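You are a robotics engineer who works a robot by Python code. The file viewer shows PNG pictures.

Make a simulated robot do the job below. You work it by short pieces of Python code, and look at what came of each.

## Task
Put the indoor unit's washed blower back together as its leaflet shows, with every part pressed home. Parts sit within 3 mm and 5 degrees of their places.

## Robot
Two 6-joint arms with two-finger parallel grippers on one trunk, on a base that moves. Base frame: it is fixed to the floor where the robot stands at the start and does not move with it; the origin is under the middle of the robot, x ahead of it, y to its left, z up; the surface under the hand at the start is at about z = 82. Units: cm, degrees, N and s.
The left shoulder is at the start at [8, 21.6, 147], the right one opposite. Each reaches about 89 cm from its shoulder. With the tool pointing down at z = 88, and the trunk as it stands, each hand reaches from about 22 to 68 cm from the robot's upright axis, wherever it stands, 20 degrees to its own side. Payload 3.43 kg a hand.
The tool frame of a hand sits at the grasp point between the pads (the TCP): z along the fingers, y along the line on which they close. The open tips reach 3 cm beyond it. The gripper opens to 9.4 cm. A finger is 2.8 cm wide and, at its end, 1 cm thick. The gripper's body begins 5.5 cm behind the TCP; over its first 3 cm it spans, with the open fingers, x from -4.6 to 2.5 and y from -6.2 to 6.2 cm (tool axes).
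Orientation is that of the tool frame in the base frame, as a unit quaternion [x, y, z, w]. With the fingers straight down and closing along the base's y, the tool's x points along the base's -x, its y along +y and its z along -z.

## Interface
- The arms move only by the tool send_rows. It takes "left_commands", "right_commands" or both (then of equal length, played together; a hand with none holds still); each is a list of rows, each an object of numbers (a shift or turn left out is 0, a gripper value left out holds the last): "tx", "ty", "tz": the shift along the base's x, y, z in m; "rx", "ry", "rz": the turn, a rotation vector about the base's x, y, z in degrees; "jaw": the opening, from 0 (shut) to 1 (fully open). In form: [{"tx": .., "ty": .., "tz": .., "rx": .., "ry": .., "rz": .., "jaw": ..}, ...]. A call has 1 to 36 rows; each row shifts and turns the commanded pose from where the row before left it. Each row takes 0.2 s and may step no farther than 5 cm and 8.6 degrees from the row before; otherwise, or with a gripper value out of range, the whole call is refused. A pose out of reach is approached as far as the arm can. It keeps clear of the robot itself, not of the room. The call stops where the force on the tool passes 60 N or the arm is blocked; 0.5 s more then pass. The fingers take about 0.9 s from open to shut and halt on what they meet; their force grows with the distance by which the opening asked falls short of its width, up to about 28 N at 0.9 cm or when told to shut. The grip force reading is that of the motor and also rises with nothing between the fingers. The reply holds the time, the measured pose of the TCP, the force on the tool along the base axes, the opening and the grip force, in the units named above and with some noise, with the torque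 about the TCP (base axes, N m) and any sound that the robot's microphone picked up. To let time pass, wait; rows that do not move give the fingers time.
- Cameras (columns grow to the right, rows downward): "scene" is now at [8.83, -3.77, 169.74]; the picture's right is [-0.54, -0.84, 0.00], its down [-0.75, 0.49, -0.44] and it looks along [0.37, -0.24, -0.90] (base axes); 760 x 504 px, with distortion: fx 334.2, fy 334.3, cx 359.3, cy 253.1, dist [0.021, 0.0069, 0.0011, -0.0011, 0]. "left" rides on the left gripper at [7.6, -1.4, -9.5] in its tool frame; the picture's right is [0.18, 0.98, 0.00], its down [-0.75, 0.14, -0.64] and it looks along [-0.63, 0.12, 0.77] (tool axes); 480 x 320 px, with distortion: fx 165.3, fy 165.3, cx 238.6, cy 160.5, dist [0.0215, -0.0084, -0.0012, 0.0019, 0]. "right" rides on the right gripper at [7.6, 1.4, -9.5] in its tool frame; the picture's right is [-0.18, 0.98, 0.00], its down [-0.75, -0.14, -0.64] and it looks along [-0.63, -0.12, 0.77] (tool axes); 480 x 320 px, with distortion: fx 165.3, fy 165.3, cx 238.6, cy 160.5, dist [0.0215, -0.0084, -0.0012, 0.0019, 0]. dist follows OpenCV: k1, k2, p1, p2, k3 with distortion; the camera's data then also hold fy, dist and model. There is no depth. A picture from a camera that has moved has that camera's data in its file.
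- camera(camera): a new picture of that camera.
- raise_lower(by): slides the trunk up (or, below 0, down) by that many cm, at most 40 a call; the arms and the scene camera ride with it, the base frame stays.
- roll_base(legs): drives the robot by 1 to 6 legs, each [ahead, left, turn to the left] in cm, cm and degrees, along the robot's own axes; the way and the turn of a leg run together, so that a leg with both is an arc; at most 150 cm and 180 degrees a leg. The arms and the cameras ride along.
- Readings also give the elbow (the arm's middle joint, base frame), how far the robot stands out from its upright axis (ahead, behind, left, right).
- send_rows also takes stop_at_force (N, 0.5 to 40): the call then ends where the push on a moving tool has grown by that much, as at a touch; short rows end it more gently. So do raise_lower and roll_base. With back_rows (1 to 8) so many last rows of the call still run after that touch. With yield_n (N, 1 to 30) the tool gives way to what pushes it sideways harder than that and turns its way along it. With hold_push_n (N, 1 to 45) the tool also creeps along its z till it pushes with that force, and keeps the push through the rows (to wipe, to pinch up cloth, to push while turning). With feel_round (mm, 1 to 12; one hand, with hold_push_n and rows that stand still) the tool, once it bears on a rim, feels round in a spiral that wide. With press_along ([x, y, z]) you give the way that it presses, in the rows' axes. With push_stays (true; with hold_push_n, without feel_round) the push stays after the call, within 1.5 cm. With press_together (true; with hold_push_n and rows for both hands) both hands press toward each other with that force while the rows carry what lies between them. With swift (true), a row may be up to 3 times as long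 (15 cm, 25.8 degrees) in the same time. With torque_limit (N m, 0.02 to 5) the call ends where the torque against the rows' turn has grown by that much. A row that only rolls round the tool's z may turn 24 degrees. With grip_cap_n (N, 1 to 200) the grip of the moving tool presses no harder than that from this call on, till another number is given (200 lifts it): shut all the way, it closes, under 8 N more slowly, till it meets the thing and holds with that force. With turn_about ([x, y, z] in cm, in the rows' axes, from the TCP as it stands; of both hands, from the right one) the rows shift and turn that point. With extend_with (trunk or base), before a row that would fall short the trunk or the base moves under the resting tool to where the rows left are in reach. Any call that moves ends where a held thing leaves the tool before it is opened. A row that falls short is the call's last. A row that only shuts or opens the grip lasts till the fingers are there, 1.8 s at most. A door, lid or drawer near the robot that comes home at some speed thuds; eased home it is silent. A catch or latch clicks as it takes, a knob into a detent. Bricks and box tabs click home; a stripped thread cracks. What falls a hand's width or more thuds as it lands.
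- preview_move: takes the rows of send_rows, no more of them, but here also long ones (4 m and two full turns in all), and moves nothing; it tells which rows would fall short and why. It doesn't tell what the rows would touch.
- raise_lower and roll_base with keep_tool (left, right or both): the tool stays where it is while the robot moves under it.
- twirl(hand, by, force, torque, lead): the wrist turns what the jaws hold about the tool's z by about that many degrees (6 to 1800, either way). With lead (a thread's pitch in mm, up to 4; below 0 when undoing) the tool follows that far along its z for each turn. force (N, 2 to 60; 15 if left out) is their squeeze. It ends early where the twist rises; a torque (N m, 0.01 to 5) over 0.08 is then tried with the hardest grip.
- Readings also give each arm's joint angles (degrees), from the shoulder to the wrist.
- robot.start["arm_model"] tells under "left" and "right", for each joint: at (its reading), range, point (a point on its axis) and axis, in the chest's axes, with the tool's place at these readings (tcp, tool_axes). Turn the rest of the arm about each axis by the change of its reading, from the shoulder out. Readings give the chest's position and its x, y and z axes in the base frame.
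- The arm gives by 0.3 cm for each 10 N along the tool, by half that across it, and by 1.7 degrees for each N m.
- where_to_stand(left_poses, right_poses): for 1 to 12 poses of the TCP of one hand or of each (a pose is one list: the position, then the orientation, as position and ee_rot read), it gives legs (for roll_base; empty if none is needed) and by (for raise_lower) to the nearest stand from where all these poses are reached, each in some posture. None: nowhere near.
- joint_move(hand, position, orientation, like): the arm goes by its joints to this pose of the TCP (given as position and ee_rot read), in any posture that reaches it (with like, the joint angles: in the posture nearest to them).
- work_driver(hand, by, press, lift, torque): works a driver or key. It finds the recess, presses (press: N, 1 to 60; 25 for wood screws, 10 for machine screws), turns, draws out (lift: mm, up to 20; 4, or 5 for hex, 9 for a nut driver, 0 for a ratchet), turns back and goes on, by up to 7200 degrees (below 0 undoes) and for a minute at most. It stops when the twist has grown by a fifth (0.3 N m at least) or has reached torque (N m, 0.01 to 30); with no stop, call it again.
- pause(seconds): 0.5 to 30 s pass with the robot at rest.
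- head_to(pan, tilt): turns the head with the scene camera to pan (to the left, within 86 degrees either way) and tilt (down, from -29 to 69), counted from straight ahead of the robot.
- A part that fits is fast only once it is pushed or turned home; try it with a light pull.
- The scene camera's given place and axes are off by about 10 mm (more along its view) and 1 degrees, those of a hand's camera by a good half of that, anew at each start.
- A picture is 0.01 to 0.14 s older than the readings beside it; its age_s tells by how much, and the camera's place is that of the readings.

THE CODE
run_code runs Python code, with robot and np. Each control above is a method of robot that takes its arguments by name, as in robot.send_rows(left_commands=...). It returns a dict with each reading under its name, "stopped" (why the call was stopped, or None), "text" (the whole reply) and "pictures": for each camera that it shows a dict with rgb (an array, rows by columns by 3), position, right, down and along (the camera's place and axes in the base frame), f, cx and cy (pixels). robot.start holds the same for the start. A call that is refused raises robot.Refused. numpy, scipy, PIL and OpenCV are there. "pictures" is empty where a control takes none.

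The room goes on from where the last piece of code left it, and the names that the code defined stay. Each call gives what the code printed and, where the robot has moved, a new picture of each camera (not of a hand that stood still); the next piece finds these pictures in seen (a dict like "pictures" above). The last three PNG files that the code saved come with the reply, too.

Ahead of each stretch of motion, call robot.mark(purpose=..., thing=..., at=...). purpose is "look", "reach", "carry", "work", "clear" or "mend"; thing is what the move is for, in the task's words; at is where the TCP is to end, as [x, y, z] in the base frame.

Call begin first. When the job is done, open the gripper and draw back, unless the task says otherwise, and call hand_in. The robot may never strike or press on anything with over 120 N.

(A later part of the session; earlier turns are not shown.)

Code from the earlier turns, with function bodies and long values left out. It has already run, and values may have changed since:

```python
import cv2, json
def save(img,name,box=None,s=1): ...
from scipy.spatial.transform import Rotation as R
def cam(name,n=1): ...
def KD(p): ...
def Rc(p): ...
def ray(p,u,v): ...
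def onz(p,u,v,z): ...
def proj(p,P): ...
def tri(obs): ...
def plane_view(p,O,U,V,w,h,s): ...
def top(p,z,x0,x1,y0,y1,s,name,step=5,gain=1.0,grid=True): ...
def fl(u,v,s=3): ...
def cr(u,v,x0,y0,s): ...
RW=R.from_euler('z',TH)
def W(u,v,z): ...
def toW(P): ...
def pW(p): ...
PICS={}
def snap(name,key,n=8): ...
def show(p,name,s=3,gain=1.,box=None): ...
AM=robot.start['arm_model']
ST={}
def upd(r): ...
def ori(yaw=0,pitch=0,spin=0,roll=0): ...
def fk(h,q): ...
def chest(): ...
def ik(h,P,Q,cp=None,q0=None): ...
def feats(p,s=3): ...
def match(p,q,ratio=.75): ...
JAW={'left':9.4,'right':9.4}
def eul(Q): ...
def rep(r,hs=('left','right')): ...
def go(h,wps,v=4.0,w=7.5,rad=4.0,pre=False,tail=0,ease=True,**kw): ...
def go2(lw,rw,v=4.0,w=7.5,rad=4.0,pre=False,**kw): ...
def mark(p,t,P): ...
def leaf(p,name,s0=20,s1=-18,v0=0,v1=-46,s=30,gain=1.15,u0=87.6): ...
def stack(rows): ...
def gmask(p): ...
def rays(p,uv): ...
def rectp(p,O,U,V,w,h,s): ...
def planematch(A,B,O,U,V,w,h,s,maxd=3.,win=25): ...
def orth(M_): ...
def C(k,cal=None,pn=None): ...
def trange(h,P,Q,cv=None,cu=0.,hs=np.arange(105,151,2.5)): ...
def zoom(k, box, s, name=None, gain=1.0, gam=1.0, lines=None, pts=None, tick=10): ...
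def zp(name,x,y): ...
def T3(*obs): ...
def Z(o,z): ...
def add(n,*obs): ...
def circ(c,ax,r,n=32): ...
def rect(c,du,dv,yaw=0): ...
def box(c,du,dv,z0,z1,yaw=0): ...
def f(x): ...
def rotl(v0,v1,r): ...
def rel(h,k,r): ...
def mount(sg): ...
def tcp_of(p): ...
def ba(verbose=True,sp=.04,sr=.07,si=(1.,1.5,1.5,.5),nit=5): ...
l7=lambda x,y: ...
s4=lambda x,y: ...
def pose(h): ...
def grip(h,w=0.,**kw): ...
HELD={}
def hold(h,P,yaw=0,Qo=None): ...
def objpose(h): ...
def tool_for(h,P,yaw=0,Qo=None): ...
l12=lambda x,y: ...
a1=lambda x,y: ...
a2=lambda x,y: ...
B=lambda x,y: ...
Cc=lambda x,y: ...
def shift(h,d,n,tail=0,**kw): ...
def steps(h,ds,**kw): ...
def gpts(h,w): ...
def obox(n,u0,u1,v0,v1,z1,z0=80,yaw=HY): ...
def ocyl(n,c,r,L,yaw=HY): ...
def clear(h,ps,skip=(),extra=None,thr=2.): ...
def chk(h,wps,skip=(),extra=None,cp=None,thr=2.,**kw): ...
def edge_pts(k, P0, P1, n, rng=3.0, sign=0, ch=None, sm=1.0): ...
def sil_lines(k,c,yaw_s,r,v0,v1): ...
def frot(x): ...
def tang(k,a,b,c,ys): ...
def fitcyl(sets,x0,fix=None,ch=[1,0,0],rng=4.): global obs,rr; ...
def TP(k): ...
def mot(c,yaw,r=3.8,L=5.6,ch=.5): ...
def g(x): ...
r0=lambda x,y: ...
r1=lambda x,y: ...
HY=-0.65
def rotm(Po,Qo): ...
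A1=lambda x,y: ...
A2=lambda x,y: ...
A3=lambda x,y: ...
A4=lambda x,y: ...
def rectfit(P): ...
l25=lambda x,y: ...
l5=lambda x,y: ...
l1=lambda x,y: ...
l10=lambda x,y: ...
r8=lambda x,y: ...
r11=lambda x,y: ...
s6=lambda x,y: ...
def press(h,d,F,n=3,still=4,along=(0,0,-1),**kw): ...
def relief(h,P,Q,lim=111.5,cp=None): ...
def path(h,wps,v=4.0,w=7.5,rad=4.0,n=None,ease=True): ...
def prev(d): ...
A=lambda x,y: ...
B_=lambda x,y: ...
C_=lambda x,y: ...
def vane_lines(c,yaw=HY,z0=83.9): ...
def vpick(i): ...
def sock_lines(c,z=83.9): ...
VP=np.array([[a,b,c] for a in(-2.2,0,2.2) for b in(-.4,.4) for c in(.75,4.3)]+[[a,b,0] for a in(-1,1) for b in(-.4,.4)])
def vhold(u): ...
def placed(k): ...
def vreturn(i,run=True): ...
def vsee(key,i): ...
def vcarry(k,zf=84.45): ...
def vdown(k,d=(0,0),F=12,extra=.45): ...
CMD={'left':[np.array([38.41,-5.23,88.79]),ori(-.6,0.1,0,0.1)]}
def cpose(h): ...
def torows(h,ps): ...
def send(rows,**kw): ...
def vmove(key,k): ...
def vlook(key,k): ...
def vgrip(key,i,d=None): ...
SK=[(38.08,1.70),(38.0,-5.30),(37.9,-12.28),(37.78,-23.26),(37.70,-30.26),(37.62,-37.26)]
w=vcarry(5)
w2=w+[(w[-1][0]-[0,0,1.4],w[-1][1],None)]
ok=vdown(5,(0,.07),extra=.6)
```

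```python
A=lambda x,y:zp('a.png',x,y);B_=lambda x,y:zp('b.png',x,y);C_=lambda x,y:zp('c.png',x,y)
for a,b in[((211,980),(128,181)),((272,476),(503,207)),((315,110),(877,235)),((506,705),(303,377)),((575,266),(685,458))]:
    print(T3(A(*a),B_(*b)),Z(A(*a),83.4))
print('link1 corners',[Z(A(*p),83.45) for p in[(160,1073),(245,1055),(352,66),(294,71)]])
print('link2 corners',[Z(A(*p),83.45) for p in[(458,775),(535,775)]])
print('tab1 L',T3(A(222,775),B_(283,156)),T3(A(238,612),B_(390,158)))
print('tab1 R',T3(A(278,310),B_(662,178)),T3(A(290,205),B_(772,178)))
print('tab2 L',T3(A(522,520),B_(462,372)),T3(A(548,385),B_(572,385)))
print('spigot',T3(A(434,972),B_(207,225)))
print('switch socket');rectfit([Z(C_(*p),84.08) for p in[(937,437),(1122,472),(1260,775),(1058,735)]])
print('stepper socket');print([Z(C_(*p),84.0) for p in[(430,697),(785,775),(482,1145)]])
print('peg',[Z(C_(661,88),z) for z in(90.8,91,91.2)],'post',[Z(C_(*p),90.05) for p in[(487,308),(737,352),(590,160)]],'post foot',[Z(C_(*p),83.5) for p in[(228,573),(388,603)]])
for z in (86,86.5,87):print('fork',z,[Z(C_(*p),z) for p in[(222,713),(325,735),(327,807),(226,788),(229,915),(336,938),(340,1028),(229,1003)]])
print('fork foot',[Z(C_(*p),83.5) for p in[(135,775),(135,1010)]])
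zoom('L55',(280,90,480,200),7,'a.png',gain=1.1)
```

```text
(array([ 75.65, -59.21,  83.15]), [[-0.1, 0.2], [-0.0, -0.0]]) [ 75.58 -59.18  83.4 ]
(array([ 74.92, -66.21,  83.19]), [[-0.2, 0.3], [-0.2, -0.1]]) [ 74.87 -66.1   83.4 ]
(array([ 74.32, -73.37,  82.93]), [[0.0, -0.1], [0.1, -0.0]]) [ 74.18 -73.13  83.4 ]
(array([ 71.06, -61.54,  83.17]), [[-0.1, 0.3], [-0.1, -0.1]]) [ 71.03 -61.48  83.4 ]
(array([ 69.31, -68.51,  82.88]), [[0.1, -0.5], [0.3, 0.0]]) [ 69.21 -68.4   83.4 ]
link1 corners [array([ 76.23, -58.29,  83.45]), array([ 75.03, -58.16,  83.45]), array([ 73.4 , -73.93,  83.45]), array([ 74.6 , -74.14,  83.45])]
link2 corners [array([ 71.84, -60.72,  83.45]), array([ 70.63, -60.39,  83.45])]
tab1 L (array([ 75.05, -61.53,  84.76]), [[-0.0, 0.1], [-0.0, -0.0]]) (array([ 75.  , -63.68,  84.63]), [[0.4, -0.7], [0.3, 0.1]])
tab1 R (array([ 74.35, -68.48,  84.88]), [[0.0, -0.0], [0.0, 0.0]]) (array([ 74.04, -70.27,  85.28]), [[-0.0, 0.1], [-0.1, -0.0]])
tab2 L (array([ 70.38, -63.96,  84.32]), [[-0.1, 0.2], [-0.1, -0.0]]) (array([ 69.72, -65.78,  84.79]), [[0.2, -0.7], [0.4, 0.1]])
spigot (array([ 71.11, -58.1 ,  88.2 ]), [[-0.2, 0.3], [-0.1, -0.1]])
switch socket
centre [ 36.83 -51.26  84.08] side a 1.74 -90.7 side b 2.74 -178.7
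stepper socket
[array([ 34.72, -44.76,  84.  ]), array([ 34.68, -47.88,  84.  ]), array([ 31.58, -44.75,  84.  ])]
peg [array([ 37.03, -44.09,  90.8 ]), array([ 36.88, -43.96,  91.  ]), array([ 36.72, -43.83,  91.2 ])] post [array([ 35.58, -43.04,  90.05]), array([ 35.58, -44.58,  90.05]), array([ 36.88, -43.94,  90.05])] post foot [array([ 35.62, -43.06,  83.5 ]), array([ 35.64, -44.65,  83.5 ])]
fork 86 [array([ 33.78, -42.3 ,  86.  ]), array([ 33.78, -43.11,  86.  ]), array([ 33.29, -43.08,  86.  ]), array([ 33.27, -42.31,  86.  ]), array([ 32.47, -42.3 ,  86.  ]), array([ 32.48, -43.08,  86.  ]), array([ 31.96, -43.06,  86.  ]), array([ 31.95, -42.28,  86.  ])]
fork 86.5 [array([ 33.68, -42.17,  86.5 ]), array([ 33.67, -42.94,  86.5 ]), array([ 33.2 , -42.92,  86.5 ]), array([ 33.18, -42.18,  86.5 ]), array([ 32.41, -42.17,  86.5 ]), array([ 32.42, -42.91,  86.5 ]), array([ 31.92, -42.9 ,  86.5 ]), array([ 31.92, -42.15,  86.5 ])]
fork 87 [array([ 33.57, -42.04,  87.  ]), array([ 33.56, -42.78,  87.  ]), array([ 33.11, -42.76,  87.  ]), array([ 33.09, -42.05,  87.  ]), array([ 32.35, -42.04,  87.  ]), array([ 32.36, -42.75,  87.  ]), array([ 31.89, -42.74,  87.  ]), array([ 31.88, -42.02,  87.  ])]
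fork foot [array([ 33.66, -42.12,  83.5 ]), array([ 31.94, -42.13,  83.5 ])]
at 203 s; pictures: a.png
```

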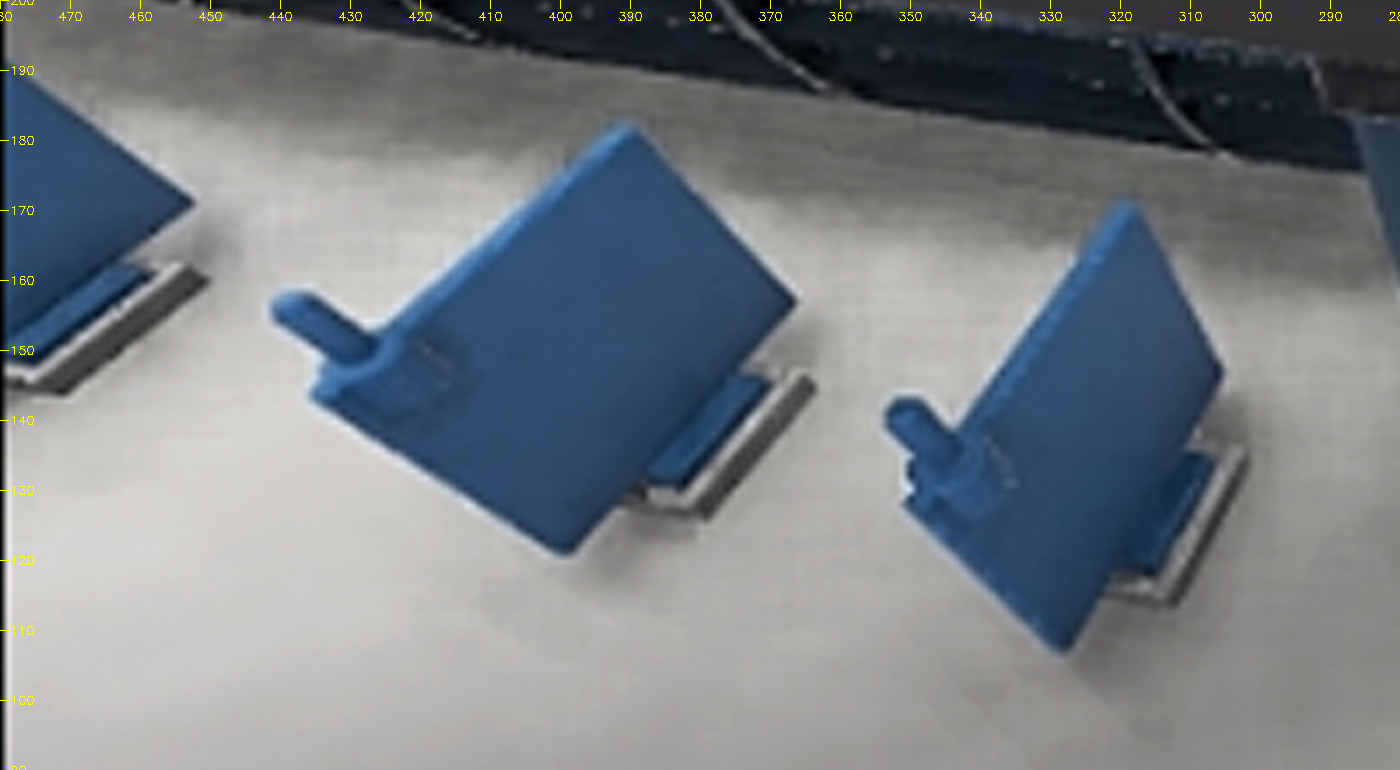

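```python
print('pins',Z(zp('a.png',293,305),88.7),Z(zp('a.png',906,412),88.7))
SK[5]=(37.6,-37.27)
print('pin tri', T3(zp('a.png',293,305),('L51',347.0,133.0)))
zoom('R27',(225,0,400,150),6.5,'a.png',gain=2.2,gam=.8,lines=[[(76.6,-55,83.15),(76.6,-80,83.15)],[(76.6,-55,85.15),(76.6,-80,85.15)]])
c,_=chest(); print(c, AM['right']['point'][1])
def axis(yaw): return R.from_euler('z',yaw,degrees=True).apply([0,1,0])
LK={1:(np.array([74.88,-66.15,83.15]),-5.7),2:(np.array([69.22,-68.42,83.15]),-14.7)}
T2=LK[2][0]-3.5*axis(LK[2][1])+[0,0,3.5]; T1=LK[1][0]-3.5*axis(LK[1][1])+[0,0,3.5]; print(T2,T1)
for tz in(124,126,128,130,132): print(tz,ik('right',T2,ori(-104.7),[c[0],c[1],tz]),ik('right',T1,ori(-95.7),[c[0],-39,tz]))
for tz in(140,142,144): print(tz,ik('right',(36.35,-8.8,93),ori(-90.65),[c[0],c[1],tz]),ik('right',(36.1,-33.7,93),ori(-90.65),[c[0],-39,tz]))
```

```text
pins [ 36.1  -23.35  88.7 ] [ 36.03 -30.34  88.7 ]
pin tri (array([ 36.29, -23.05,  88.54]), [[-0.8, 1.2], [0.6, -1.3]])
[  2.80070715 -19.16465861 146.96      ] [7.96, -21.55, 0.03]
[ 68.33184719 -71.80543713  86.65      ] [ 74.53238088 -69.63269449  86.65      ]
124 (array([ 28.1,  61.6,   0. ,  29.7,  -0. , -91.4,  76.4]), 0.0, array([ 40.3, -56.7, 110.1])) (array([  7.8,  57.3,   0. ,  38.4,   0. , -95.8,  87.6]), 0.0, array([ 42.9, -65.1, 107.6]))
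126 (array([ 28.1,  63.5,   0. ,  22.1,  -0. , -85.7,  76.4]), 0.0, array([ 40.7, -56.9, 113.2])) (array([  7.8,  57.7,   0. ,  34. ,   0. , -91.8,  87.6]), 0.0, array([ 43. , -65.2, 109.9]))
128 (array([ 28.1,  66.4,   0. ,  12.5,  -0. , -78.4,  76.4]), 0.24, array([ 41.2, -57.2, 116.9])) (array([  7.8,  59. ,   0. ,  27.8,   0. , -86.8,  87.6]), 0.0, array([ 43.3, -65.2, 112.6]))
130 (array([ 28.1,  64.7,   0. ,  12.5,  -0. , -75.8,  76.4]), 0.7, array([ 40.9, -57. , 117.9])) (array([  7.8,  64.5,   0. ,  12.5,   0. , -77. ,  87.6]), 0.03, array([ 44.7, -65.4, 117.9]))
132 (array([ 28.1,  63. ,   0. ,  12.5,  -0. , -73.2,  76.4]), 1.2, array([ 40.6, -56.9, 118.9])) (array([  7.8,  62.9,   0. ,  12.5,   0. , -74.4,  87.6]), 0.53, array([ 44.3, -65.3, 118.9]))
140 (array([ -51.5,   10.3,    0. ,  101.6,    0.1, -112. ,  141.9]), 0.0, array([ 17.1, -32.8, 105.1])) (array([ -46.9,    4.3,    0. ,  109.3,    0.1, -113.6,  137.3]), 0.0, array([ 15.1, -55.9, 104.2]))
142 (array([ -51.5,    9.6,    0. ,   98.9,    0.1, -108.5,  141.9]), 0.0, array([ 16.8, -33.2, 106.9])) (array([ -46.9,    3.5,    0. ,  106.6,    0.1, -110.1,  137.3]), 0.0, array([ 14.7, -56.3, 106.1]))
144 (array([ -51.5,    9. ,    0. ,   96. ,    0.1, -105.1,  141.9]), 0.0, array([ 16.6, -33.5, 108.8])) (array([ -46.9,    2.8,    0. ,  103.6,    0.1, -106.5,  137.3]), 0.0, array([ 14.5, -56.6, 108. ]))
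at 203 s; pictures: a.png
```

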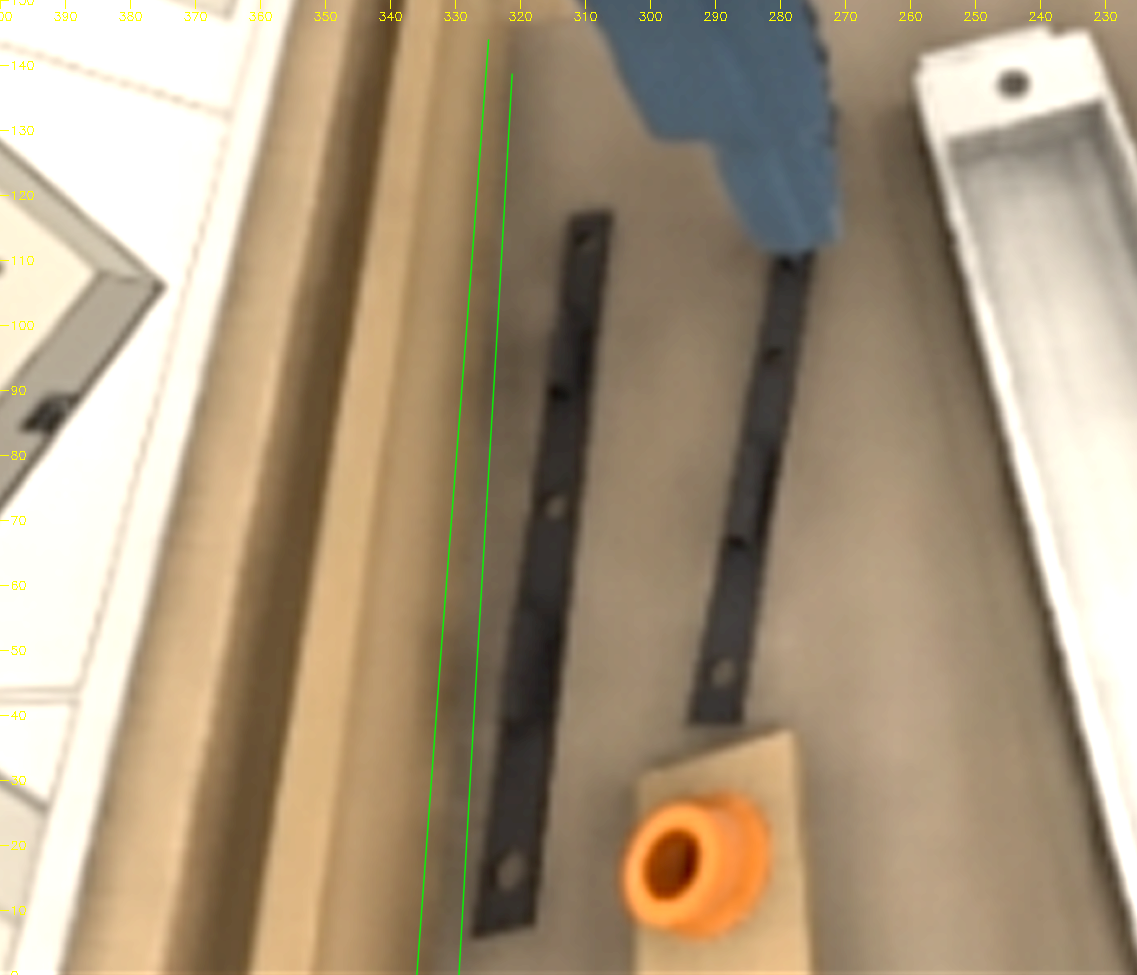

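```python
print(Z(('S26',520,226),83.15),Z(zp('a.png',425,500),83.15),Z(zp('a.png',385,500),86))
placed(5)
P0,_=pose('left')
lw=[(P0+[0,0,5.5],ori(HY),3.4),(P0+[0,6,11],ori(HY),3.4),(np.array([44,10,110]),ori(0,15),4),(np.array([47,40,115]),ori(0,15),4.5)]
rw=[(np.array([T2[0],T2[1],112.]),ori(-104.7),2.8)]
JAW['left']=3.4
chk('left',lw,v=4.6,rad=3);chk('right',rw,v=3)
print(eul(path('left',lw,4.6,rad=3)[-1][1]))
go2(lw,rw,v=(4.6,3),rad=3,pre=True)
```

```text
[ 76.76 -69.36  83.15] [ 78.09 -67.2   83.15] [ 77.74 -66.46  86.  ]
left 20 rows; short: [] end q [  50.9   26.6    0.   104.2   12.5 -112.9  -44.8] clear {'p5': (1.23, 0, 'finger')}
right 6 rows; short: [] end q [ 28.1  61.    0.   35.1  -0.  -96.2  76.4] clear {}
[-1.9 19.8  6.4]
20 every row is in reach
at 203 s; pictures: scene
```

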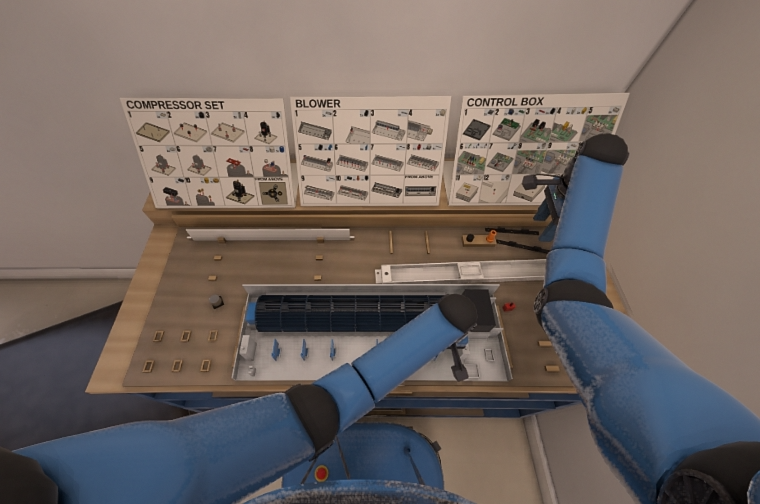

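```python
mark('clear','vane',(47,40,115))
n=max(len(path('left',lw,4.6,rad=3)),1)
rows={'left':[{'jaw':3.4/9.4}]+torows('left',path('left',lw,4.6,7.5,3,n)),'right':[{'jaw':JAW['right']/9.4}]+torows('right',path('right',rw,3,7.5,3,n))}
send(rows)
snap('right','R28');snap('left','L56');snap('scene','S28')
print('elbows',toW(ST['left_elbow']),toW(ST['right_elbow']),chest()[0])
```

```text
meas-cmd left [ 0.15  0.06 -0.04] [ 0.   0.2 -0. ]
  meas-cmd right [ 0.01 -0.    0.03] [-0.2  0.2  0.3]
t 209.9 stopped: None
  left [ 47.15  40.06 114.96] ypr [-1.9 19.7  6.4] F [ 0.1  0.5 -0.1] M [-0.02 -0.   -0.03] w 4.51 gf 0.0 q [51.1, 26.8, 0.0, 104.0, 12.6, -112.9, -44.7]
  right [ 68.34 -71.81 112.03] ypr [-104.4    0.2   -0.2] F [0.2 0.4 0.2] M [-0.01 -0.02 -0.01] w 2.82 gf 0.1 q [27.9, 60.6, 0.0, 36.3, -0.2, -96.9, 76.5]
  >> left joints allow a turn about the tool's z of: [120.0, -210.0]
  >> right joints allow a turn about the tool's z of: [90.0, -240.0]
elbows [ 23.21446163  17.32686271 116.09      ] [ 40.25070018 -56.61049845 132.34      ] [  2.89382683 -19.27923926 146.94      ]
at 210 s; pictures: scene, right, left
```

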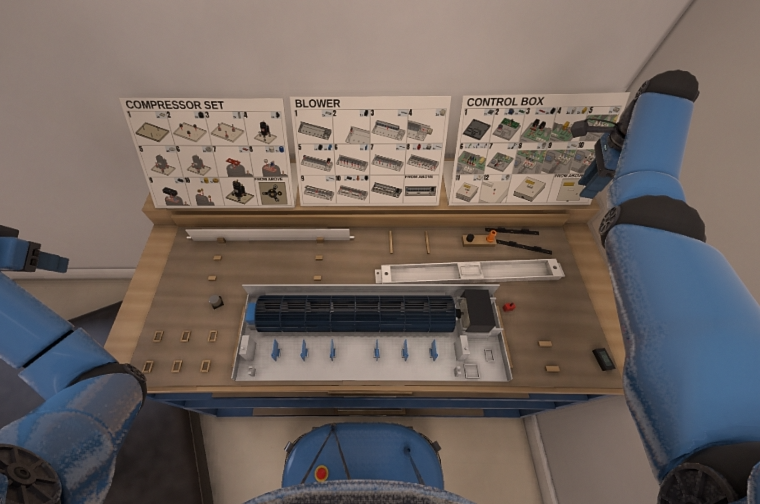

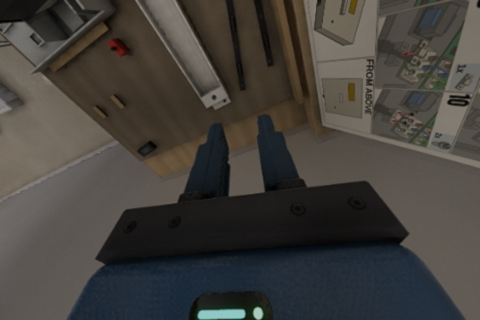

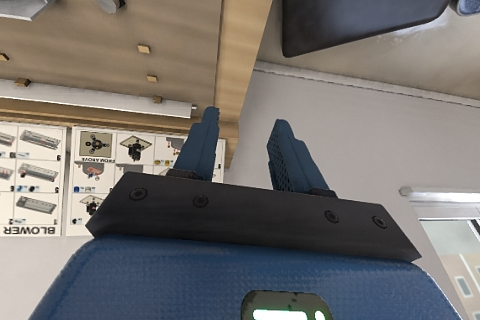

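```python
def trunk(by,**kw):
    r=robot.raise_lower(by=by,**kw); upd(r); rep(r); keep=kw.get('keep_tool')
    for h in('left','right'):
        if keep in(h,'both'): CMD.pop(h,None)
        elif h in CMD: CMD[h][0]=CMD[h][0]+[0,0,by]; print('  meas-cmd',h,(pose(h)[0]-CMD[h][0]).round(2))
    print('chest',chest()[0].round(2)); return r
mark('reach','link bar',T2)
trunk(-22.)
snap('right','R29');snap('scene','S29');snap('left','L57')
def link_lines(P,yaw=None,Qo=None):
    Qo=R.from_euler('z',yaw,degrees=True) if Qo is None else Qo; P=np.array(P,float)
    L=[rect([0,0,.3],1.2,16)]+[circ([0,s,.3],[0,0,1],.28,12) for s in(-7,0,7)]+[rect([0,s,1.5],.5,2.) for s in(-3.5,3.5)]
    return [P+Qo.apply(x) for x in L]
zoom('R29',(190,0,310,150),8,'a.png',gain=2.4,gam=.8,lines=link_lines(*LK[2])+link_lines(*LK[1]))
zoom('R29',(190,0,310,150),8,'b.png',gain=2.4,gam=.8)
```

```text
t 213.2 stopped: None
  left [47.02 39.99 93.  ] ypr [-1.9 19.7  6.3] F [-0.4 -0.8 -0.2] M [ 0.   -0.02  0.01] w 4.51 gf 0.0 q [51.0, 26.6, 0.0, 103.9, 12.6, -112.6, -44.8]
  right [ 68.28 -71.83  90.06] ypr [-104.5    0.1   -0. ] F [-0.   0.1 -0.1] M [ 0.02 -0.03  0.  ] w 2.82 gf 0.1 q [27.9, 60.5, 0.0, 36.2, -0.2, -96.7, 76.5]
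  meas-cmd left [ 0.02 -0.01 -0.  ]
  meas-cmd right [-0.05 -0.02  0.06]
chest [  2.8  -19.33 125.11]
at 213 s; pictures: scene, right, left, a.png, b.png
```

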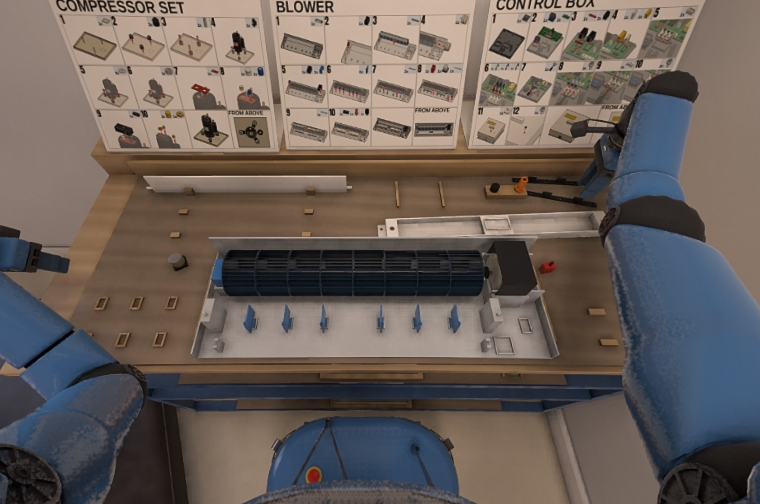

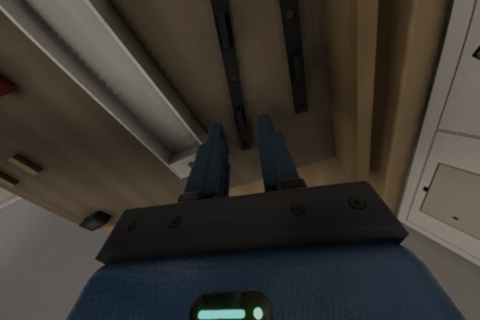

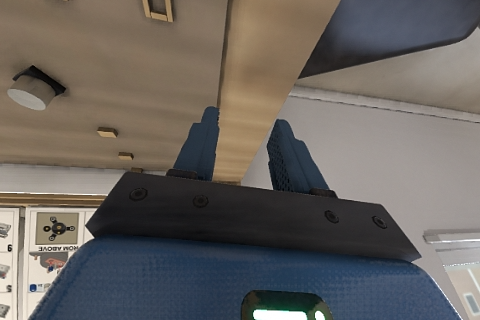

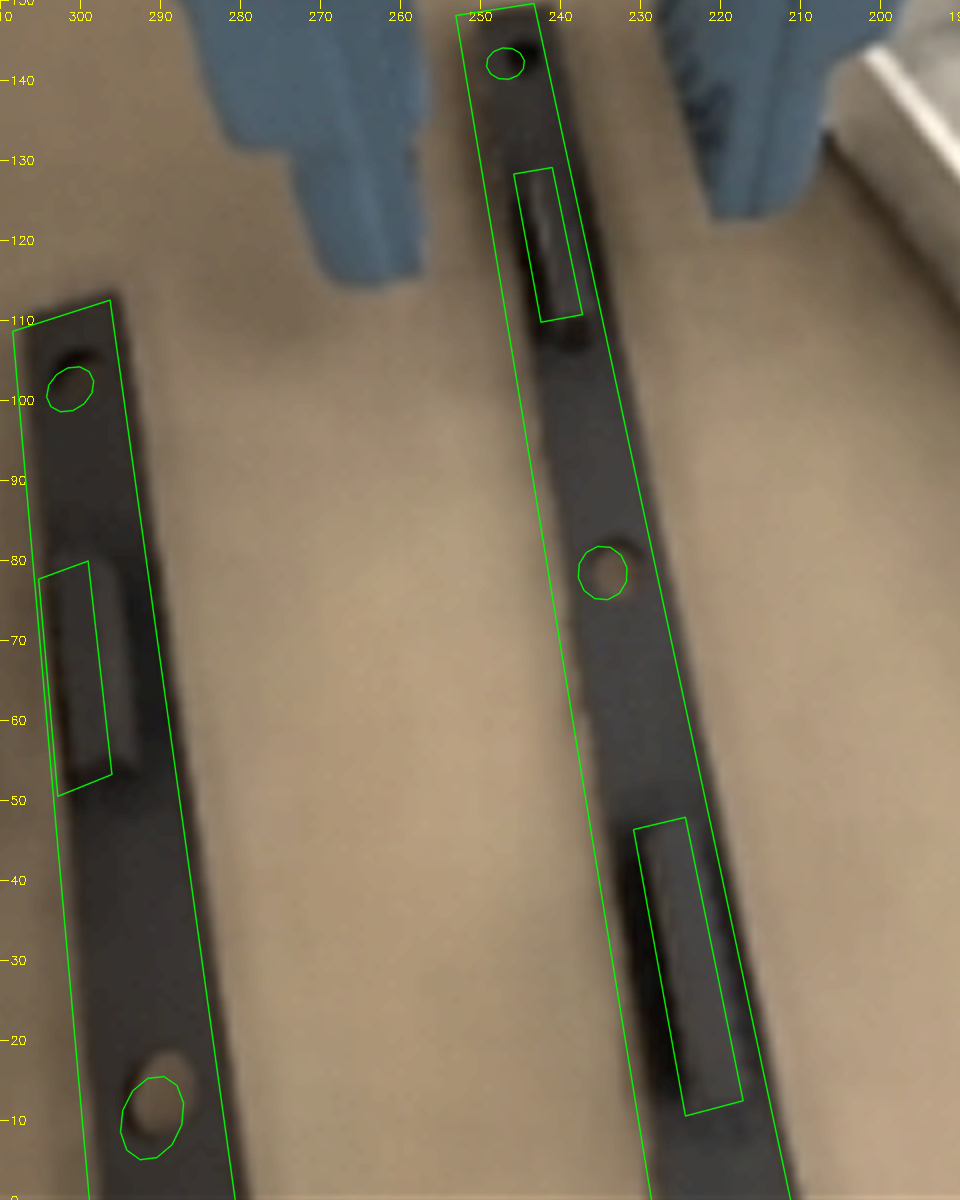

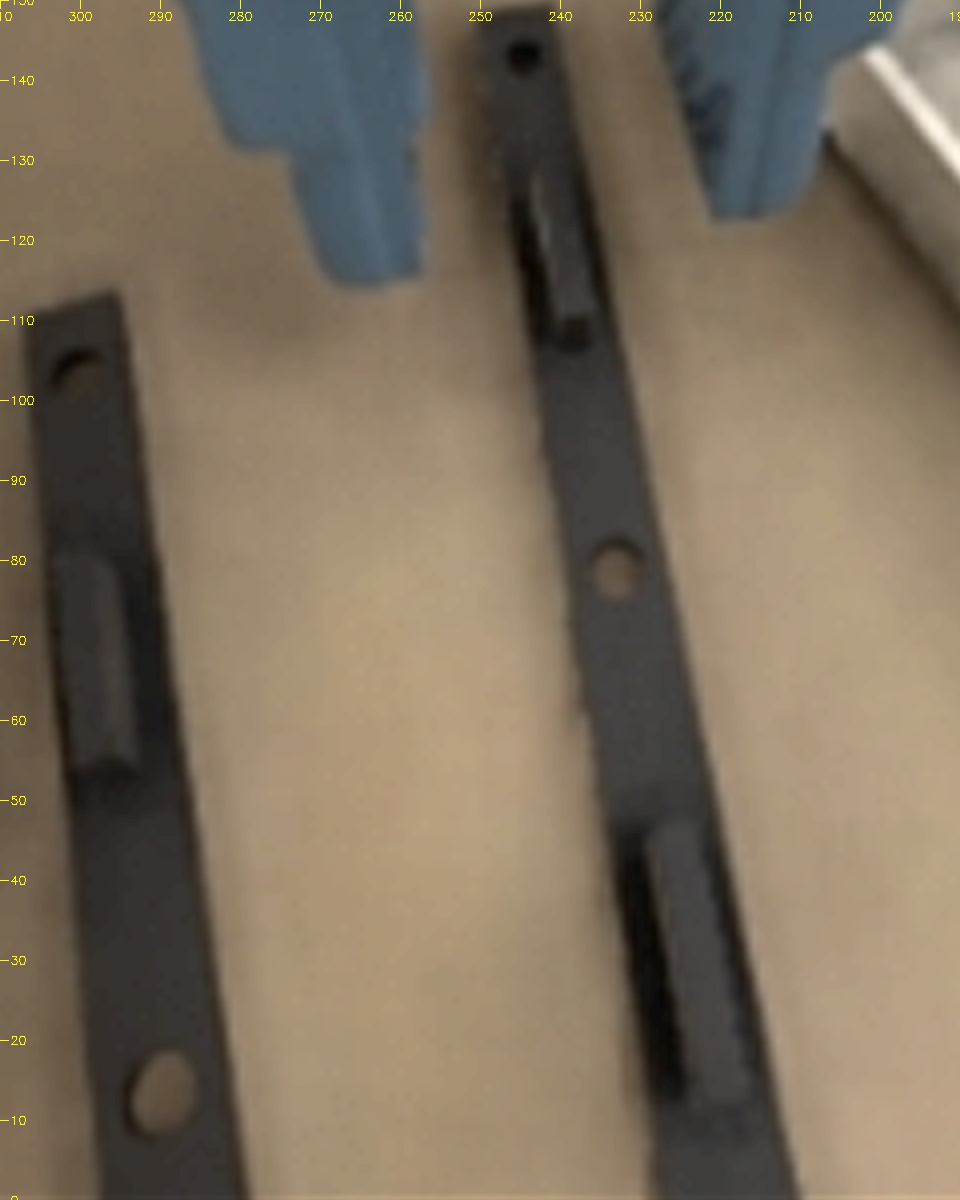

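```python
B_=lambda x,y:zp('b.png',x,y)
def fitbar(k,P,yaw,s0,s1,z=83.42,hw=.55):
    a=axis(yaw); nrm=np.array([a[1],-a[0],0]); res=[]
    for sg in(1,-1):
        c_=np.array([P[0],P[1],z])+sg*hw*nrm
        E=edge_pts(k,c_+s0*a,c_+s1*a,40,rng=3.5); X=np.array([Z(e[:3],z) for e in E]); s=(X-P)@a; d=(X-P)@nrm
        m=np.ones(len(s),bool)
        for it in range(3): p=np.polyfit(s[m],d[m],1); m=np.abs(np.polyval(p,s)-d)<.06
        res.append(p); print(sg,m.sum(),p.round(3))
    p=np.mean(res,0); print('width',(res[0][1]-res[1][1]).round(2),'offset',p[1].round(2),'yaw',round(yaw-np.degrees(p[0]),2)); return P+p[1]*nrm,yaw-np.degrees(p[0])
Pn,yn=fitbar('R29',LK[2][0]+[-.12,0,0],LK[2][1],-7.5,4.5); print(Pn,Z(B_(617,568),83.42),Z(B_(522,58),83.42))
P1,y1=fitbar('R29',LK[1][0]+[-.12,0,0],LK[1][1],-7.5,.5); print(P1,Z(B_(160,1095),83.4),Z(B_(78,372),83.42))
a1=axis(y1);n1=np.array([a1[1],-a1[0],0])
for z in(84.1,84.3,84.5,84.7):
    X=[Z(B_(*p),z) for p in[(103,757),(85,555)]]; Y=[Z(B_(*p),z) for p in[(572,316),(543,172),(720,1105),(672,822)]]
    print(z,[((x-P1)@n1).round(2) for x in X],[((x-P1)@a1).round(2) for x in X],[((x-Pn)@axis(yn)).round(2) for x in Y])
```

```text
1 29 [0.013 0.562]
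-1 40 [ 0.015 -0.647]
width 1.21 offset -0.04 yaw -15.5
[ 69.0588776  -68.40921174  83.15      ] [ 69.05 -68.39  83.42] [ 67.17 -75.18  83.42]
1 38 [0.002 0.642]
-1 40 [ 0.003 -0.61 ]
width 1.25 offset 0.02 yaw -5.85
[ 74.7758384  -66.15158088  83.15      ] [ 74.79 -66.27  83.4 ] [ 74.06 -73.29  83.42]
84.1 [np.float64(0.05), np.float64(0.01)] [np.float64(-2.79), np.float64(-4.75)] [np.float64(-2.7), np.float64(-4.73), np.float64(4.54), np.float64(2.49)]
84.3 [np.float64(0.0), np.float64(-0.04)] [np.float64(-2.74), np.float64(-4.68)] [np.float64(-2.62), np.float64(-4.61), np.float64(4.54), np.float64(2.51)]
84.5 [np.float64(-0.04), np.float64(-0.08)] [np.float64(-2.69), np.float64(-4.61)] [np.float64(-2.53), np.float64(-4.5), np.float64(4.53), np.float64(2.53)]
84.7 [np.float64(-0.1), np.float64(-0.12)] [np.float64(-2.64), np.float64(-4.53)] [np.float64(-2.44), np.float64(-4.39), np.float64(4.53), np.float64(2.55)]
at 213 s; pictures: none, as the robot has not moved
```

```python
LK={1:(np.array([74.78,-66.25,83.15]),-5.85),2:(np.array([69.06,-68.40,83.15]),-15.4)}
T2=LK[2][0]-3.5*axis(LK[2][1]); T2[2]=86.68
CMD['right']=[pose('right')[0]*.6+.4*CMD['right'][0],pose('right')[1]]
w=[(T2+[0,0,1.5],ori(-105.4),2.2),(T2,ori(-105.4),2.0)]
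go('right',w,v=1.0,pre=True); mark('reach','link bar',T2)
go('right',w,v=1.0,stop_at_force=6)
snap('right','R30'); print(chest()[0])
zoom('R30',(195,0,295,175),7,'a.png',gain=2.4,gam=.8,lines=link_lines(*LK[2]))
```

```text
5 every row is in reach
  meas-cmd right [ 0.15  0.04 -0.18] [-0.  -0.2 -0.2]
t 215.6 stopped: None
  right [ 68.28 -71.74  86.5 ] ypr [-105.6   -0.     0.2] F [ 0.1 -0.3  0.1] M [ 0.01 -0.01  0.03] w 2.0 gf 0.0 q [28.0, 60.7, 0.0, 29.5, 0.0, -90.0, 77.4]
  >> right joints allow a turn about the tool's z of: [90.0, -250.0]
[  2.8503339  -19.31807694 125.1       ]
at 216 s; pictures: scene, right, a.png
```

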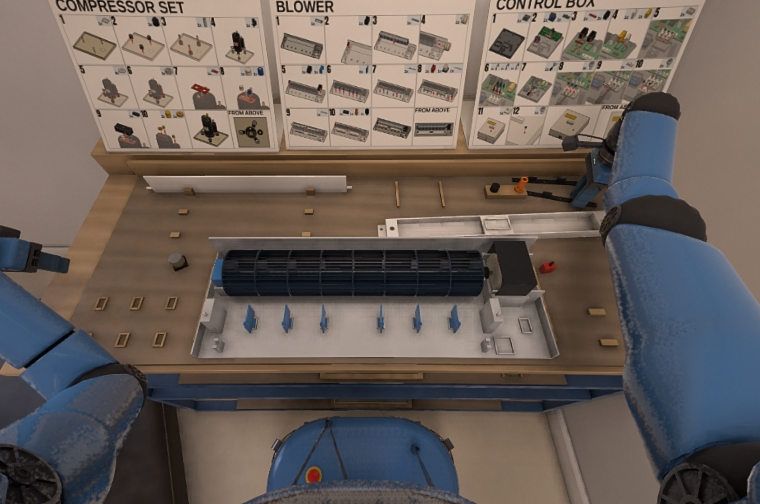

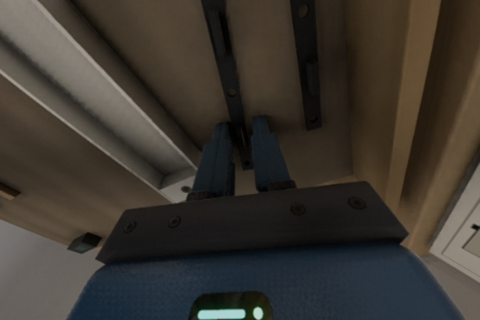

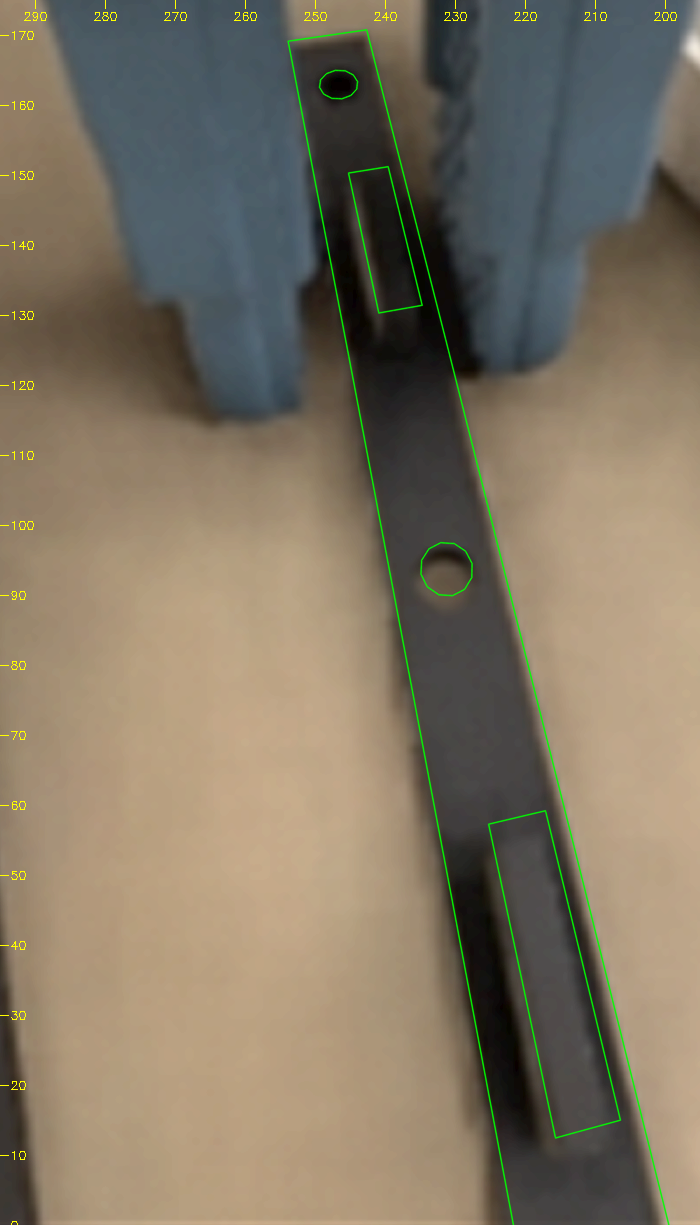

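```python
e=RW.apply([-.08,0,.08])/100
send({'right':[dict(tx=float(e[0]),ty=float(e[1]),tz=float(e[2]),jaw=0.),{'jaw':0.}]})
snap('right','R31')
zoom('R31',(195,0,295,175),7,'a.png',gain=2.6,gam=.8,lines=link_lines(*LK[2]))
```

```text
meas-cmd right [ 0.15 -0.02 -0.25] [ 0.1 -0.1 -0.2]
t 216.1 stopped: None
  right [ 68.2  -71.79  86.51] ypr [-105.6   -0.1    0.1] F [-0.   0.2  0.1] M [0.05 0.02 0.01] w 0.36 gf 27.5 q [28.0, 60.3, 0.0, 30.5, 0.0, -90.6, 77.4]
  >> right joints allow a turn about the tool's z of: [90.0, -250.0]
at 216 s; pictures: scene, right, a.png
```

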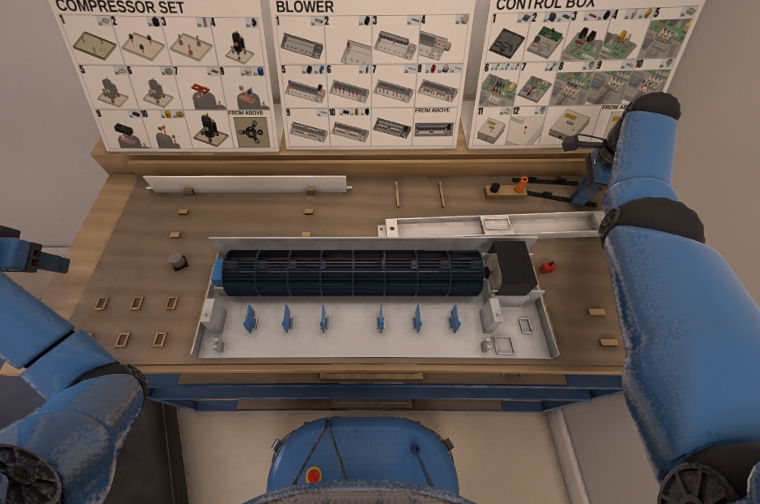

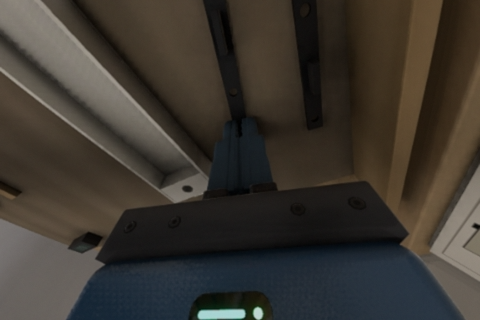

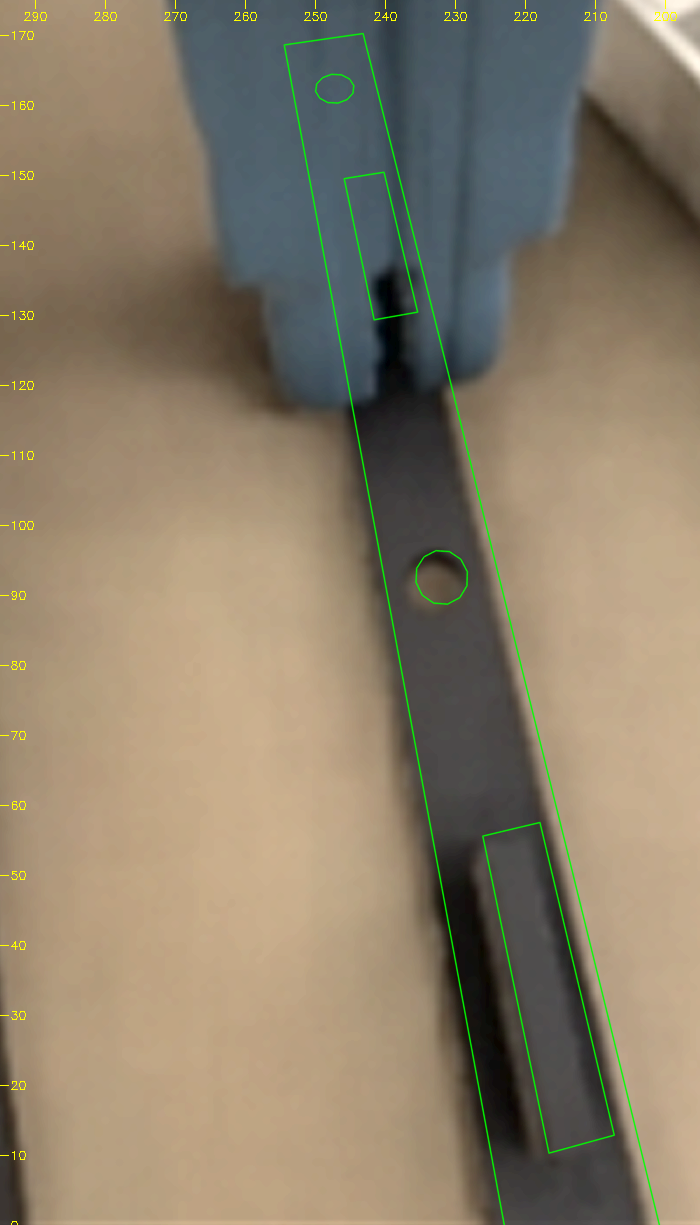

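```python
Pn,yn=fitbar('R31',LK[2][0],LK[2][1],-1.5,4.5); H=Z(zp('a.png',437,583),83.42); print(Pn,H,eul(pose('right')[1]))
a=axis(yn); Pc=Pn+a*((H-Pn)@a); Pc[2]=83.12
hold('right',Pc,yn); print(HELD['right'][0].round(2),(HELD['right'][1]).as_euler('ZYX',degrees=True).round(2))
CMD['right'][0]+=[.1,0,-.2]
LP=np.array([[a_,b,0] for a_ in(-.6,.6) for b in np.linspace(-8,8,9)])
mark('carry','link bar',(36.4,-8.8,91.2))
trunk(17.)
PINS=[np.array([s[0]-1.6,s[1]+.018]) for s in SK]
T,Qt=tool_for('right',(*PINS[1],89.35),HY); print(T,eul(Qt))
P0,Q0=pose('right')
w=[(np.array([50,-40,102.]),ori(-97),None),(np.array([37.,-15,98.5]),Qt,None),(T+[0,0,3.],Qt,None),(T,Qt,None)]
chk('right',w,extra=LP,v=[4,4,3,1.5],rad=5,thr=4); go('right',w,v=[4,4,3,1.5],rad=5,pre=True)
print([eul(p[1]).tolist() for p in path('right',w,[4,4,3,1.5],rad=5)])
```

```text
1 29 [-0.008  0.721]
-1 40 [-0.   -0.51]
width 1.23 offset 0.11 yaw -15.17
[ 69.16184057 -68.42805157  83.15      ] [ 69.13 -68.37  83.42] [-105.6   -0.1    0.1]
[3.54 0.02 3.4 ] [ 89.61  -0.09 179.87]
t 218.7 stopped: None
  left [ 47.15  40.01 109.83] ypr [-1.8 19.6  6.3] F [ 1.  -0.5  0. ] M [-0.    0.02 -0.01] w 4.51 gf 0.0 q [51.0, 26.9, 0.0, 104.0, 12.6, -113.0, -44.6]
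  right [ 68.34 -71.71 103.69] ypr [-105.6   -0.1    0. ] F [-0.  -0.4 -0.2] M [ 0.03 -0.01 -0.03] w 0.31 gf 28.2 q [28.0, 60.4, 0.0, 30.7, 0.0, -91.0, 77.4]
  meas-cmd left [ 0.15  0.01 -0.17]
  meas-cmd right [0.19 0.07 0.13]
chest [  2.93 -19.24 141.93]
[36.30789821 -8.82739887 92.74006676] [-91.   -0.1   0.1]
right 22 rows; short: [] end q [ -51.7    9.4    0.    98.9    0.  -108.1  142.4] clear {'rotor': (3.36, 13, 'held'), 'p0': (0.77, 21, 'held'), 'p1': (0.6, 21, 'held'), 'p2': (0.85, 21, 'held')}
22 every row is in reach
[[-105.1, -0.1, 0.0], [-104.2, -0.1, 0.0], [-103.3, -0.1, 0.0], [-102.4, 0.1, 1.3], [-101.5, 0.6, 6.0], [-100.6, 0.6, 8.7], [-99.7, 0.3, 10.8], [-98.7, -0.3, 12.0], [-97.7, -1.0, 13.0], [-96.7, -1.9, 13.1], [-95.8, -2.9, 12.7], [-95.0, -3.7, 11.7], [-94.1, -4.5, 10.7], [-93.3, -5.1, 9.5], [-92.5, -5.6, 8.4], [-91.7, -5.8, 7.1], [-91.0, -5.5, 5.7], [-90.9, -4.2, 3.8], [-91.0, -2.1, 1.7], [-91.0, -0.1, 0.1], [-91.0, -0.1, 0.1], [-91.0, -0.1, 0.1]]
at 219 s; pictures: scene, right, left
```

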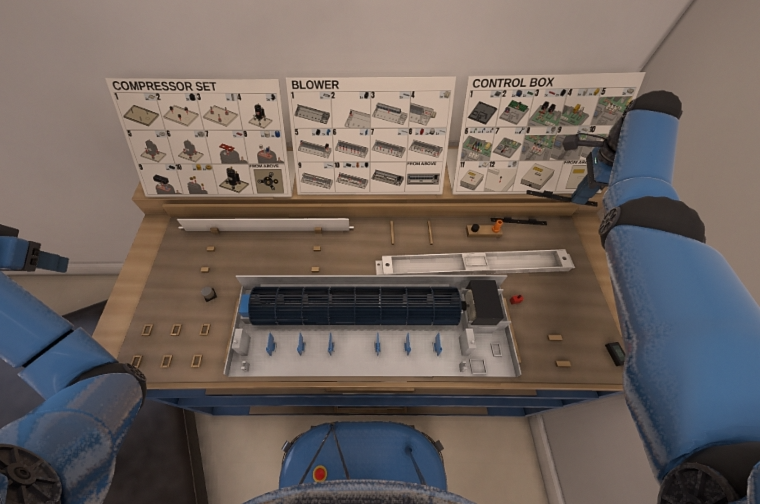

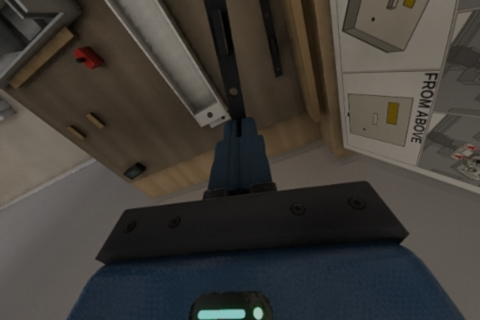

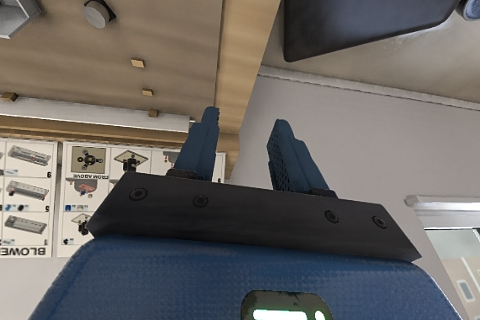

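```python
snap('right','R32')
def shiftpx(k0,k1,box,ch=None):
    u0,v0,u1,v1=box; f=lambda k:cv2.resize(PICS[k]['rgb'].astype(np.float32).mean(2),None,fx=8,fy=8,interpolation=cv2.INTER_CUBIC)
    A=f(k0)[v0*8:v1*8,u0*8:u1*8]; Bm=f(k1)[(v0-4)*8:(v1+4)*8,(u0-4)*8:(u1+4)*8]
    m=cv2.matchTemplate(Bm,A,cv2.TM_CCOEFF_NORMED); y,x=np.unravel_index(m.argmax(),m.shape); return x/8-4,y/8-4,round(float(m.max()),2)
print(shiftpx('R31','R32',(227,86,239,98)),shiftpx('R31','R32',(215,45,229,62)))
go('right',w,v=[4,4,3,1.5],rad=5,tail=1)
def vane_model(k,du=0,dv=0,dz=0):
    c=np.array([SK[k][0]+du,SK[k][1]+dv,84.28+dz]); Rm=R.from_euler('z',HY,degrees=True)
    L=[c+Rm.apply([[-2.15,s,0],[2.2,s,0],[2.2,s,3.52],[-2.15,s,3.52],[-2.15,s,0]]) for s in(.15,)]
    return L+[c+Rm.apply(circ([-1.6,0,4.4],[0,0,1],.2,10))]
def llook(key,ks):
    snap('right',key); Po,Qo=objpose('right'); print('link',Po.round(2),Qo.as_euler('ZYX',degrees=True).round(2))
    L=sum([vane_model(k) for k in ks],[])
    zoom(key,(160,0,330,150),8,'a.png',gain=1.5,gam=.8,lines=L+link_lines(Po,Qo=Qo)[:4])
    zoom(key,(160,0,330,150),8,'b.png',gain=1.5,gam=.8)
llook('R33',(0,1,2,3)); snap('scene','S30'); snap('left','L58')
zoom('S30',(240,310,360,375),12,'c.png')
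```

```text
(np.float64(-0.25), np.float64(0.625), 0.71) (np.float64(0.875), np.float64(1.5), 0.95)
  meas-cmd right [0.05 0.02 0.03] [ 0.   0.1 -0.2]
t 223.6 stopped: None
  right [36.36 -8.8  92.77] ypr [-91.3  -0.2  -0. ] F [ 0.4 -0.4  0. ] M [-0.02  0.01 -0.01] w 0.31 gf 27.9 q [-51.7, 9.5, 0.0, 99.0, 0.1, -108.4, 142.8]
  >> right joints allow a turn about the tool's z of: [30.0, -310.0]
link [36.46 -5.26 89.38] [-0.9   0.1   0.02]
at 224 s; pictures: scene, right, a.png, b.png, c.png
```

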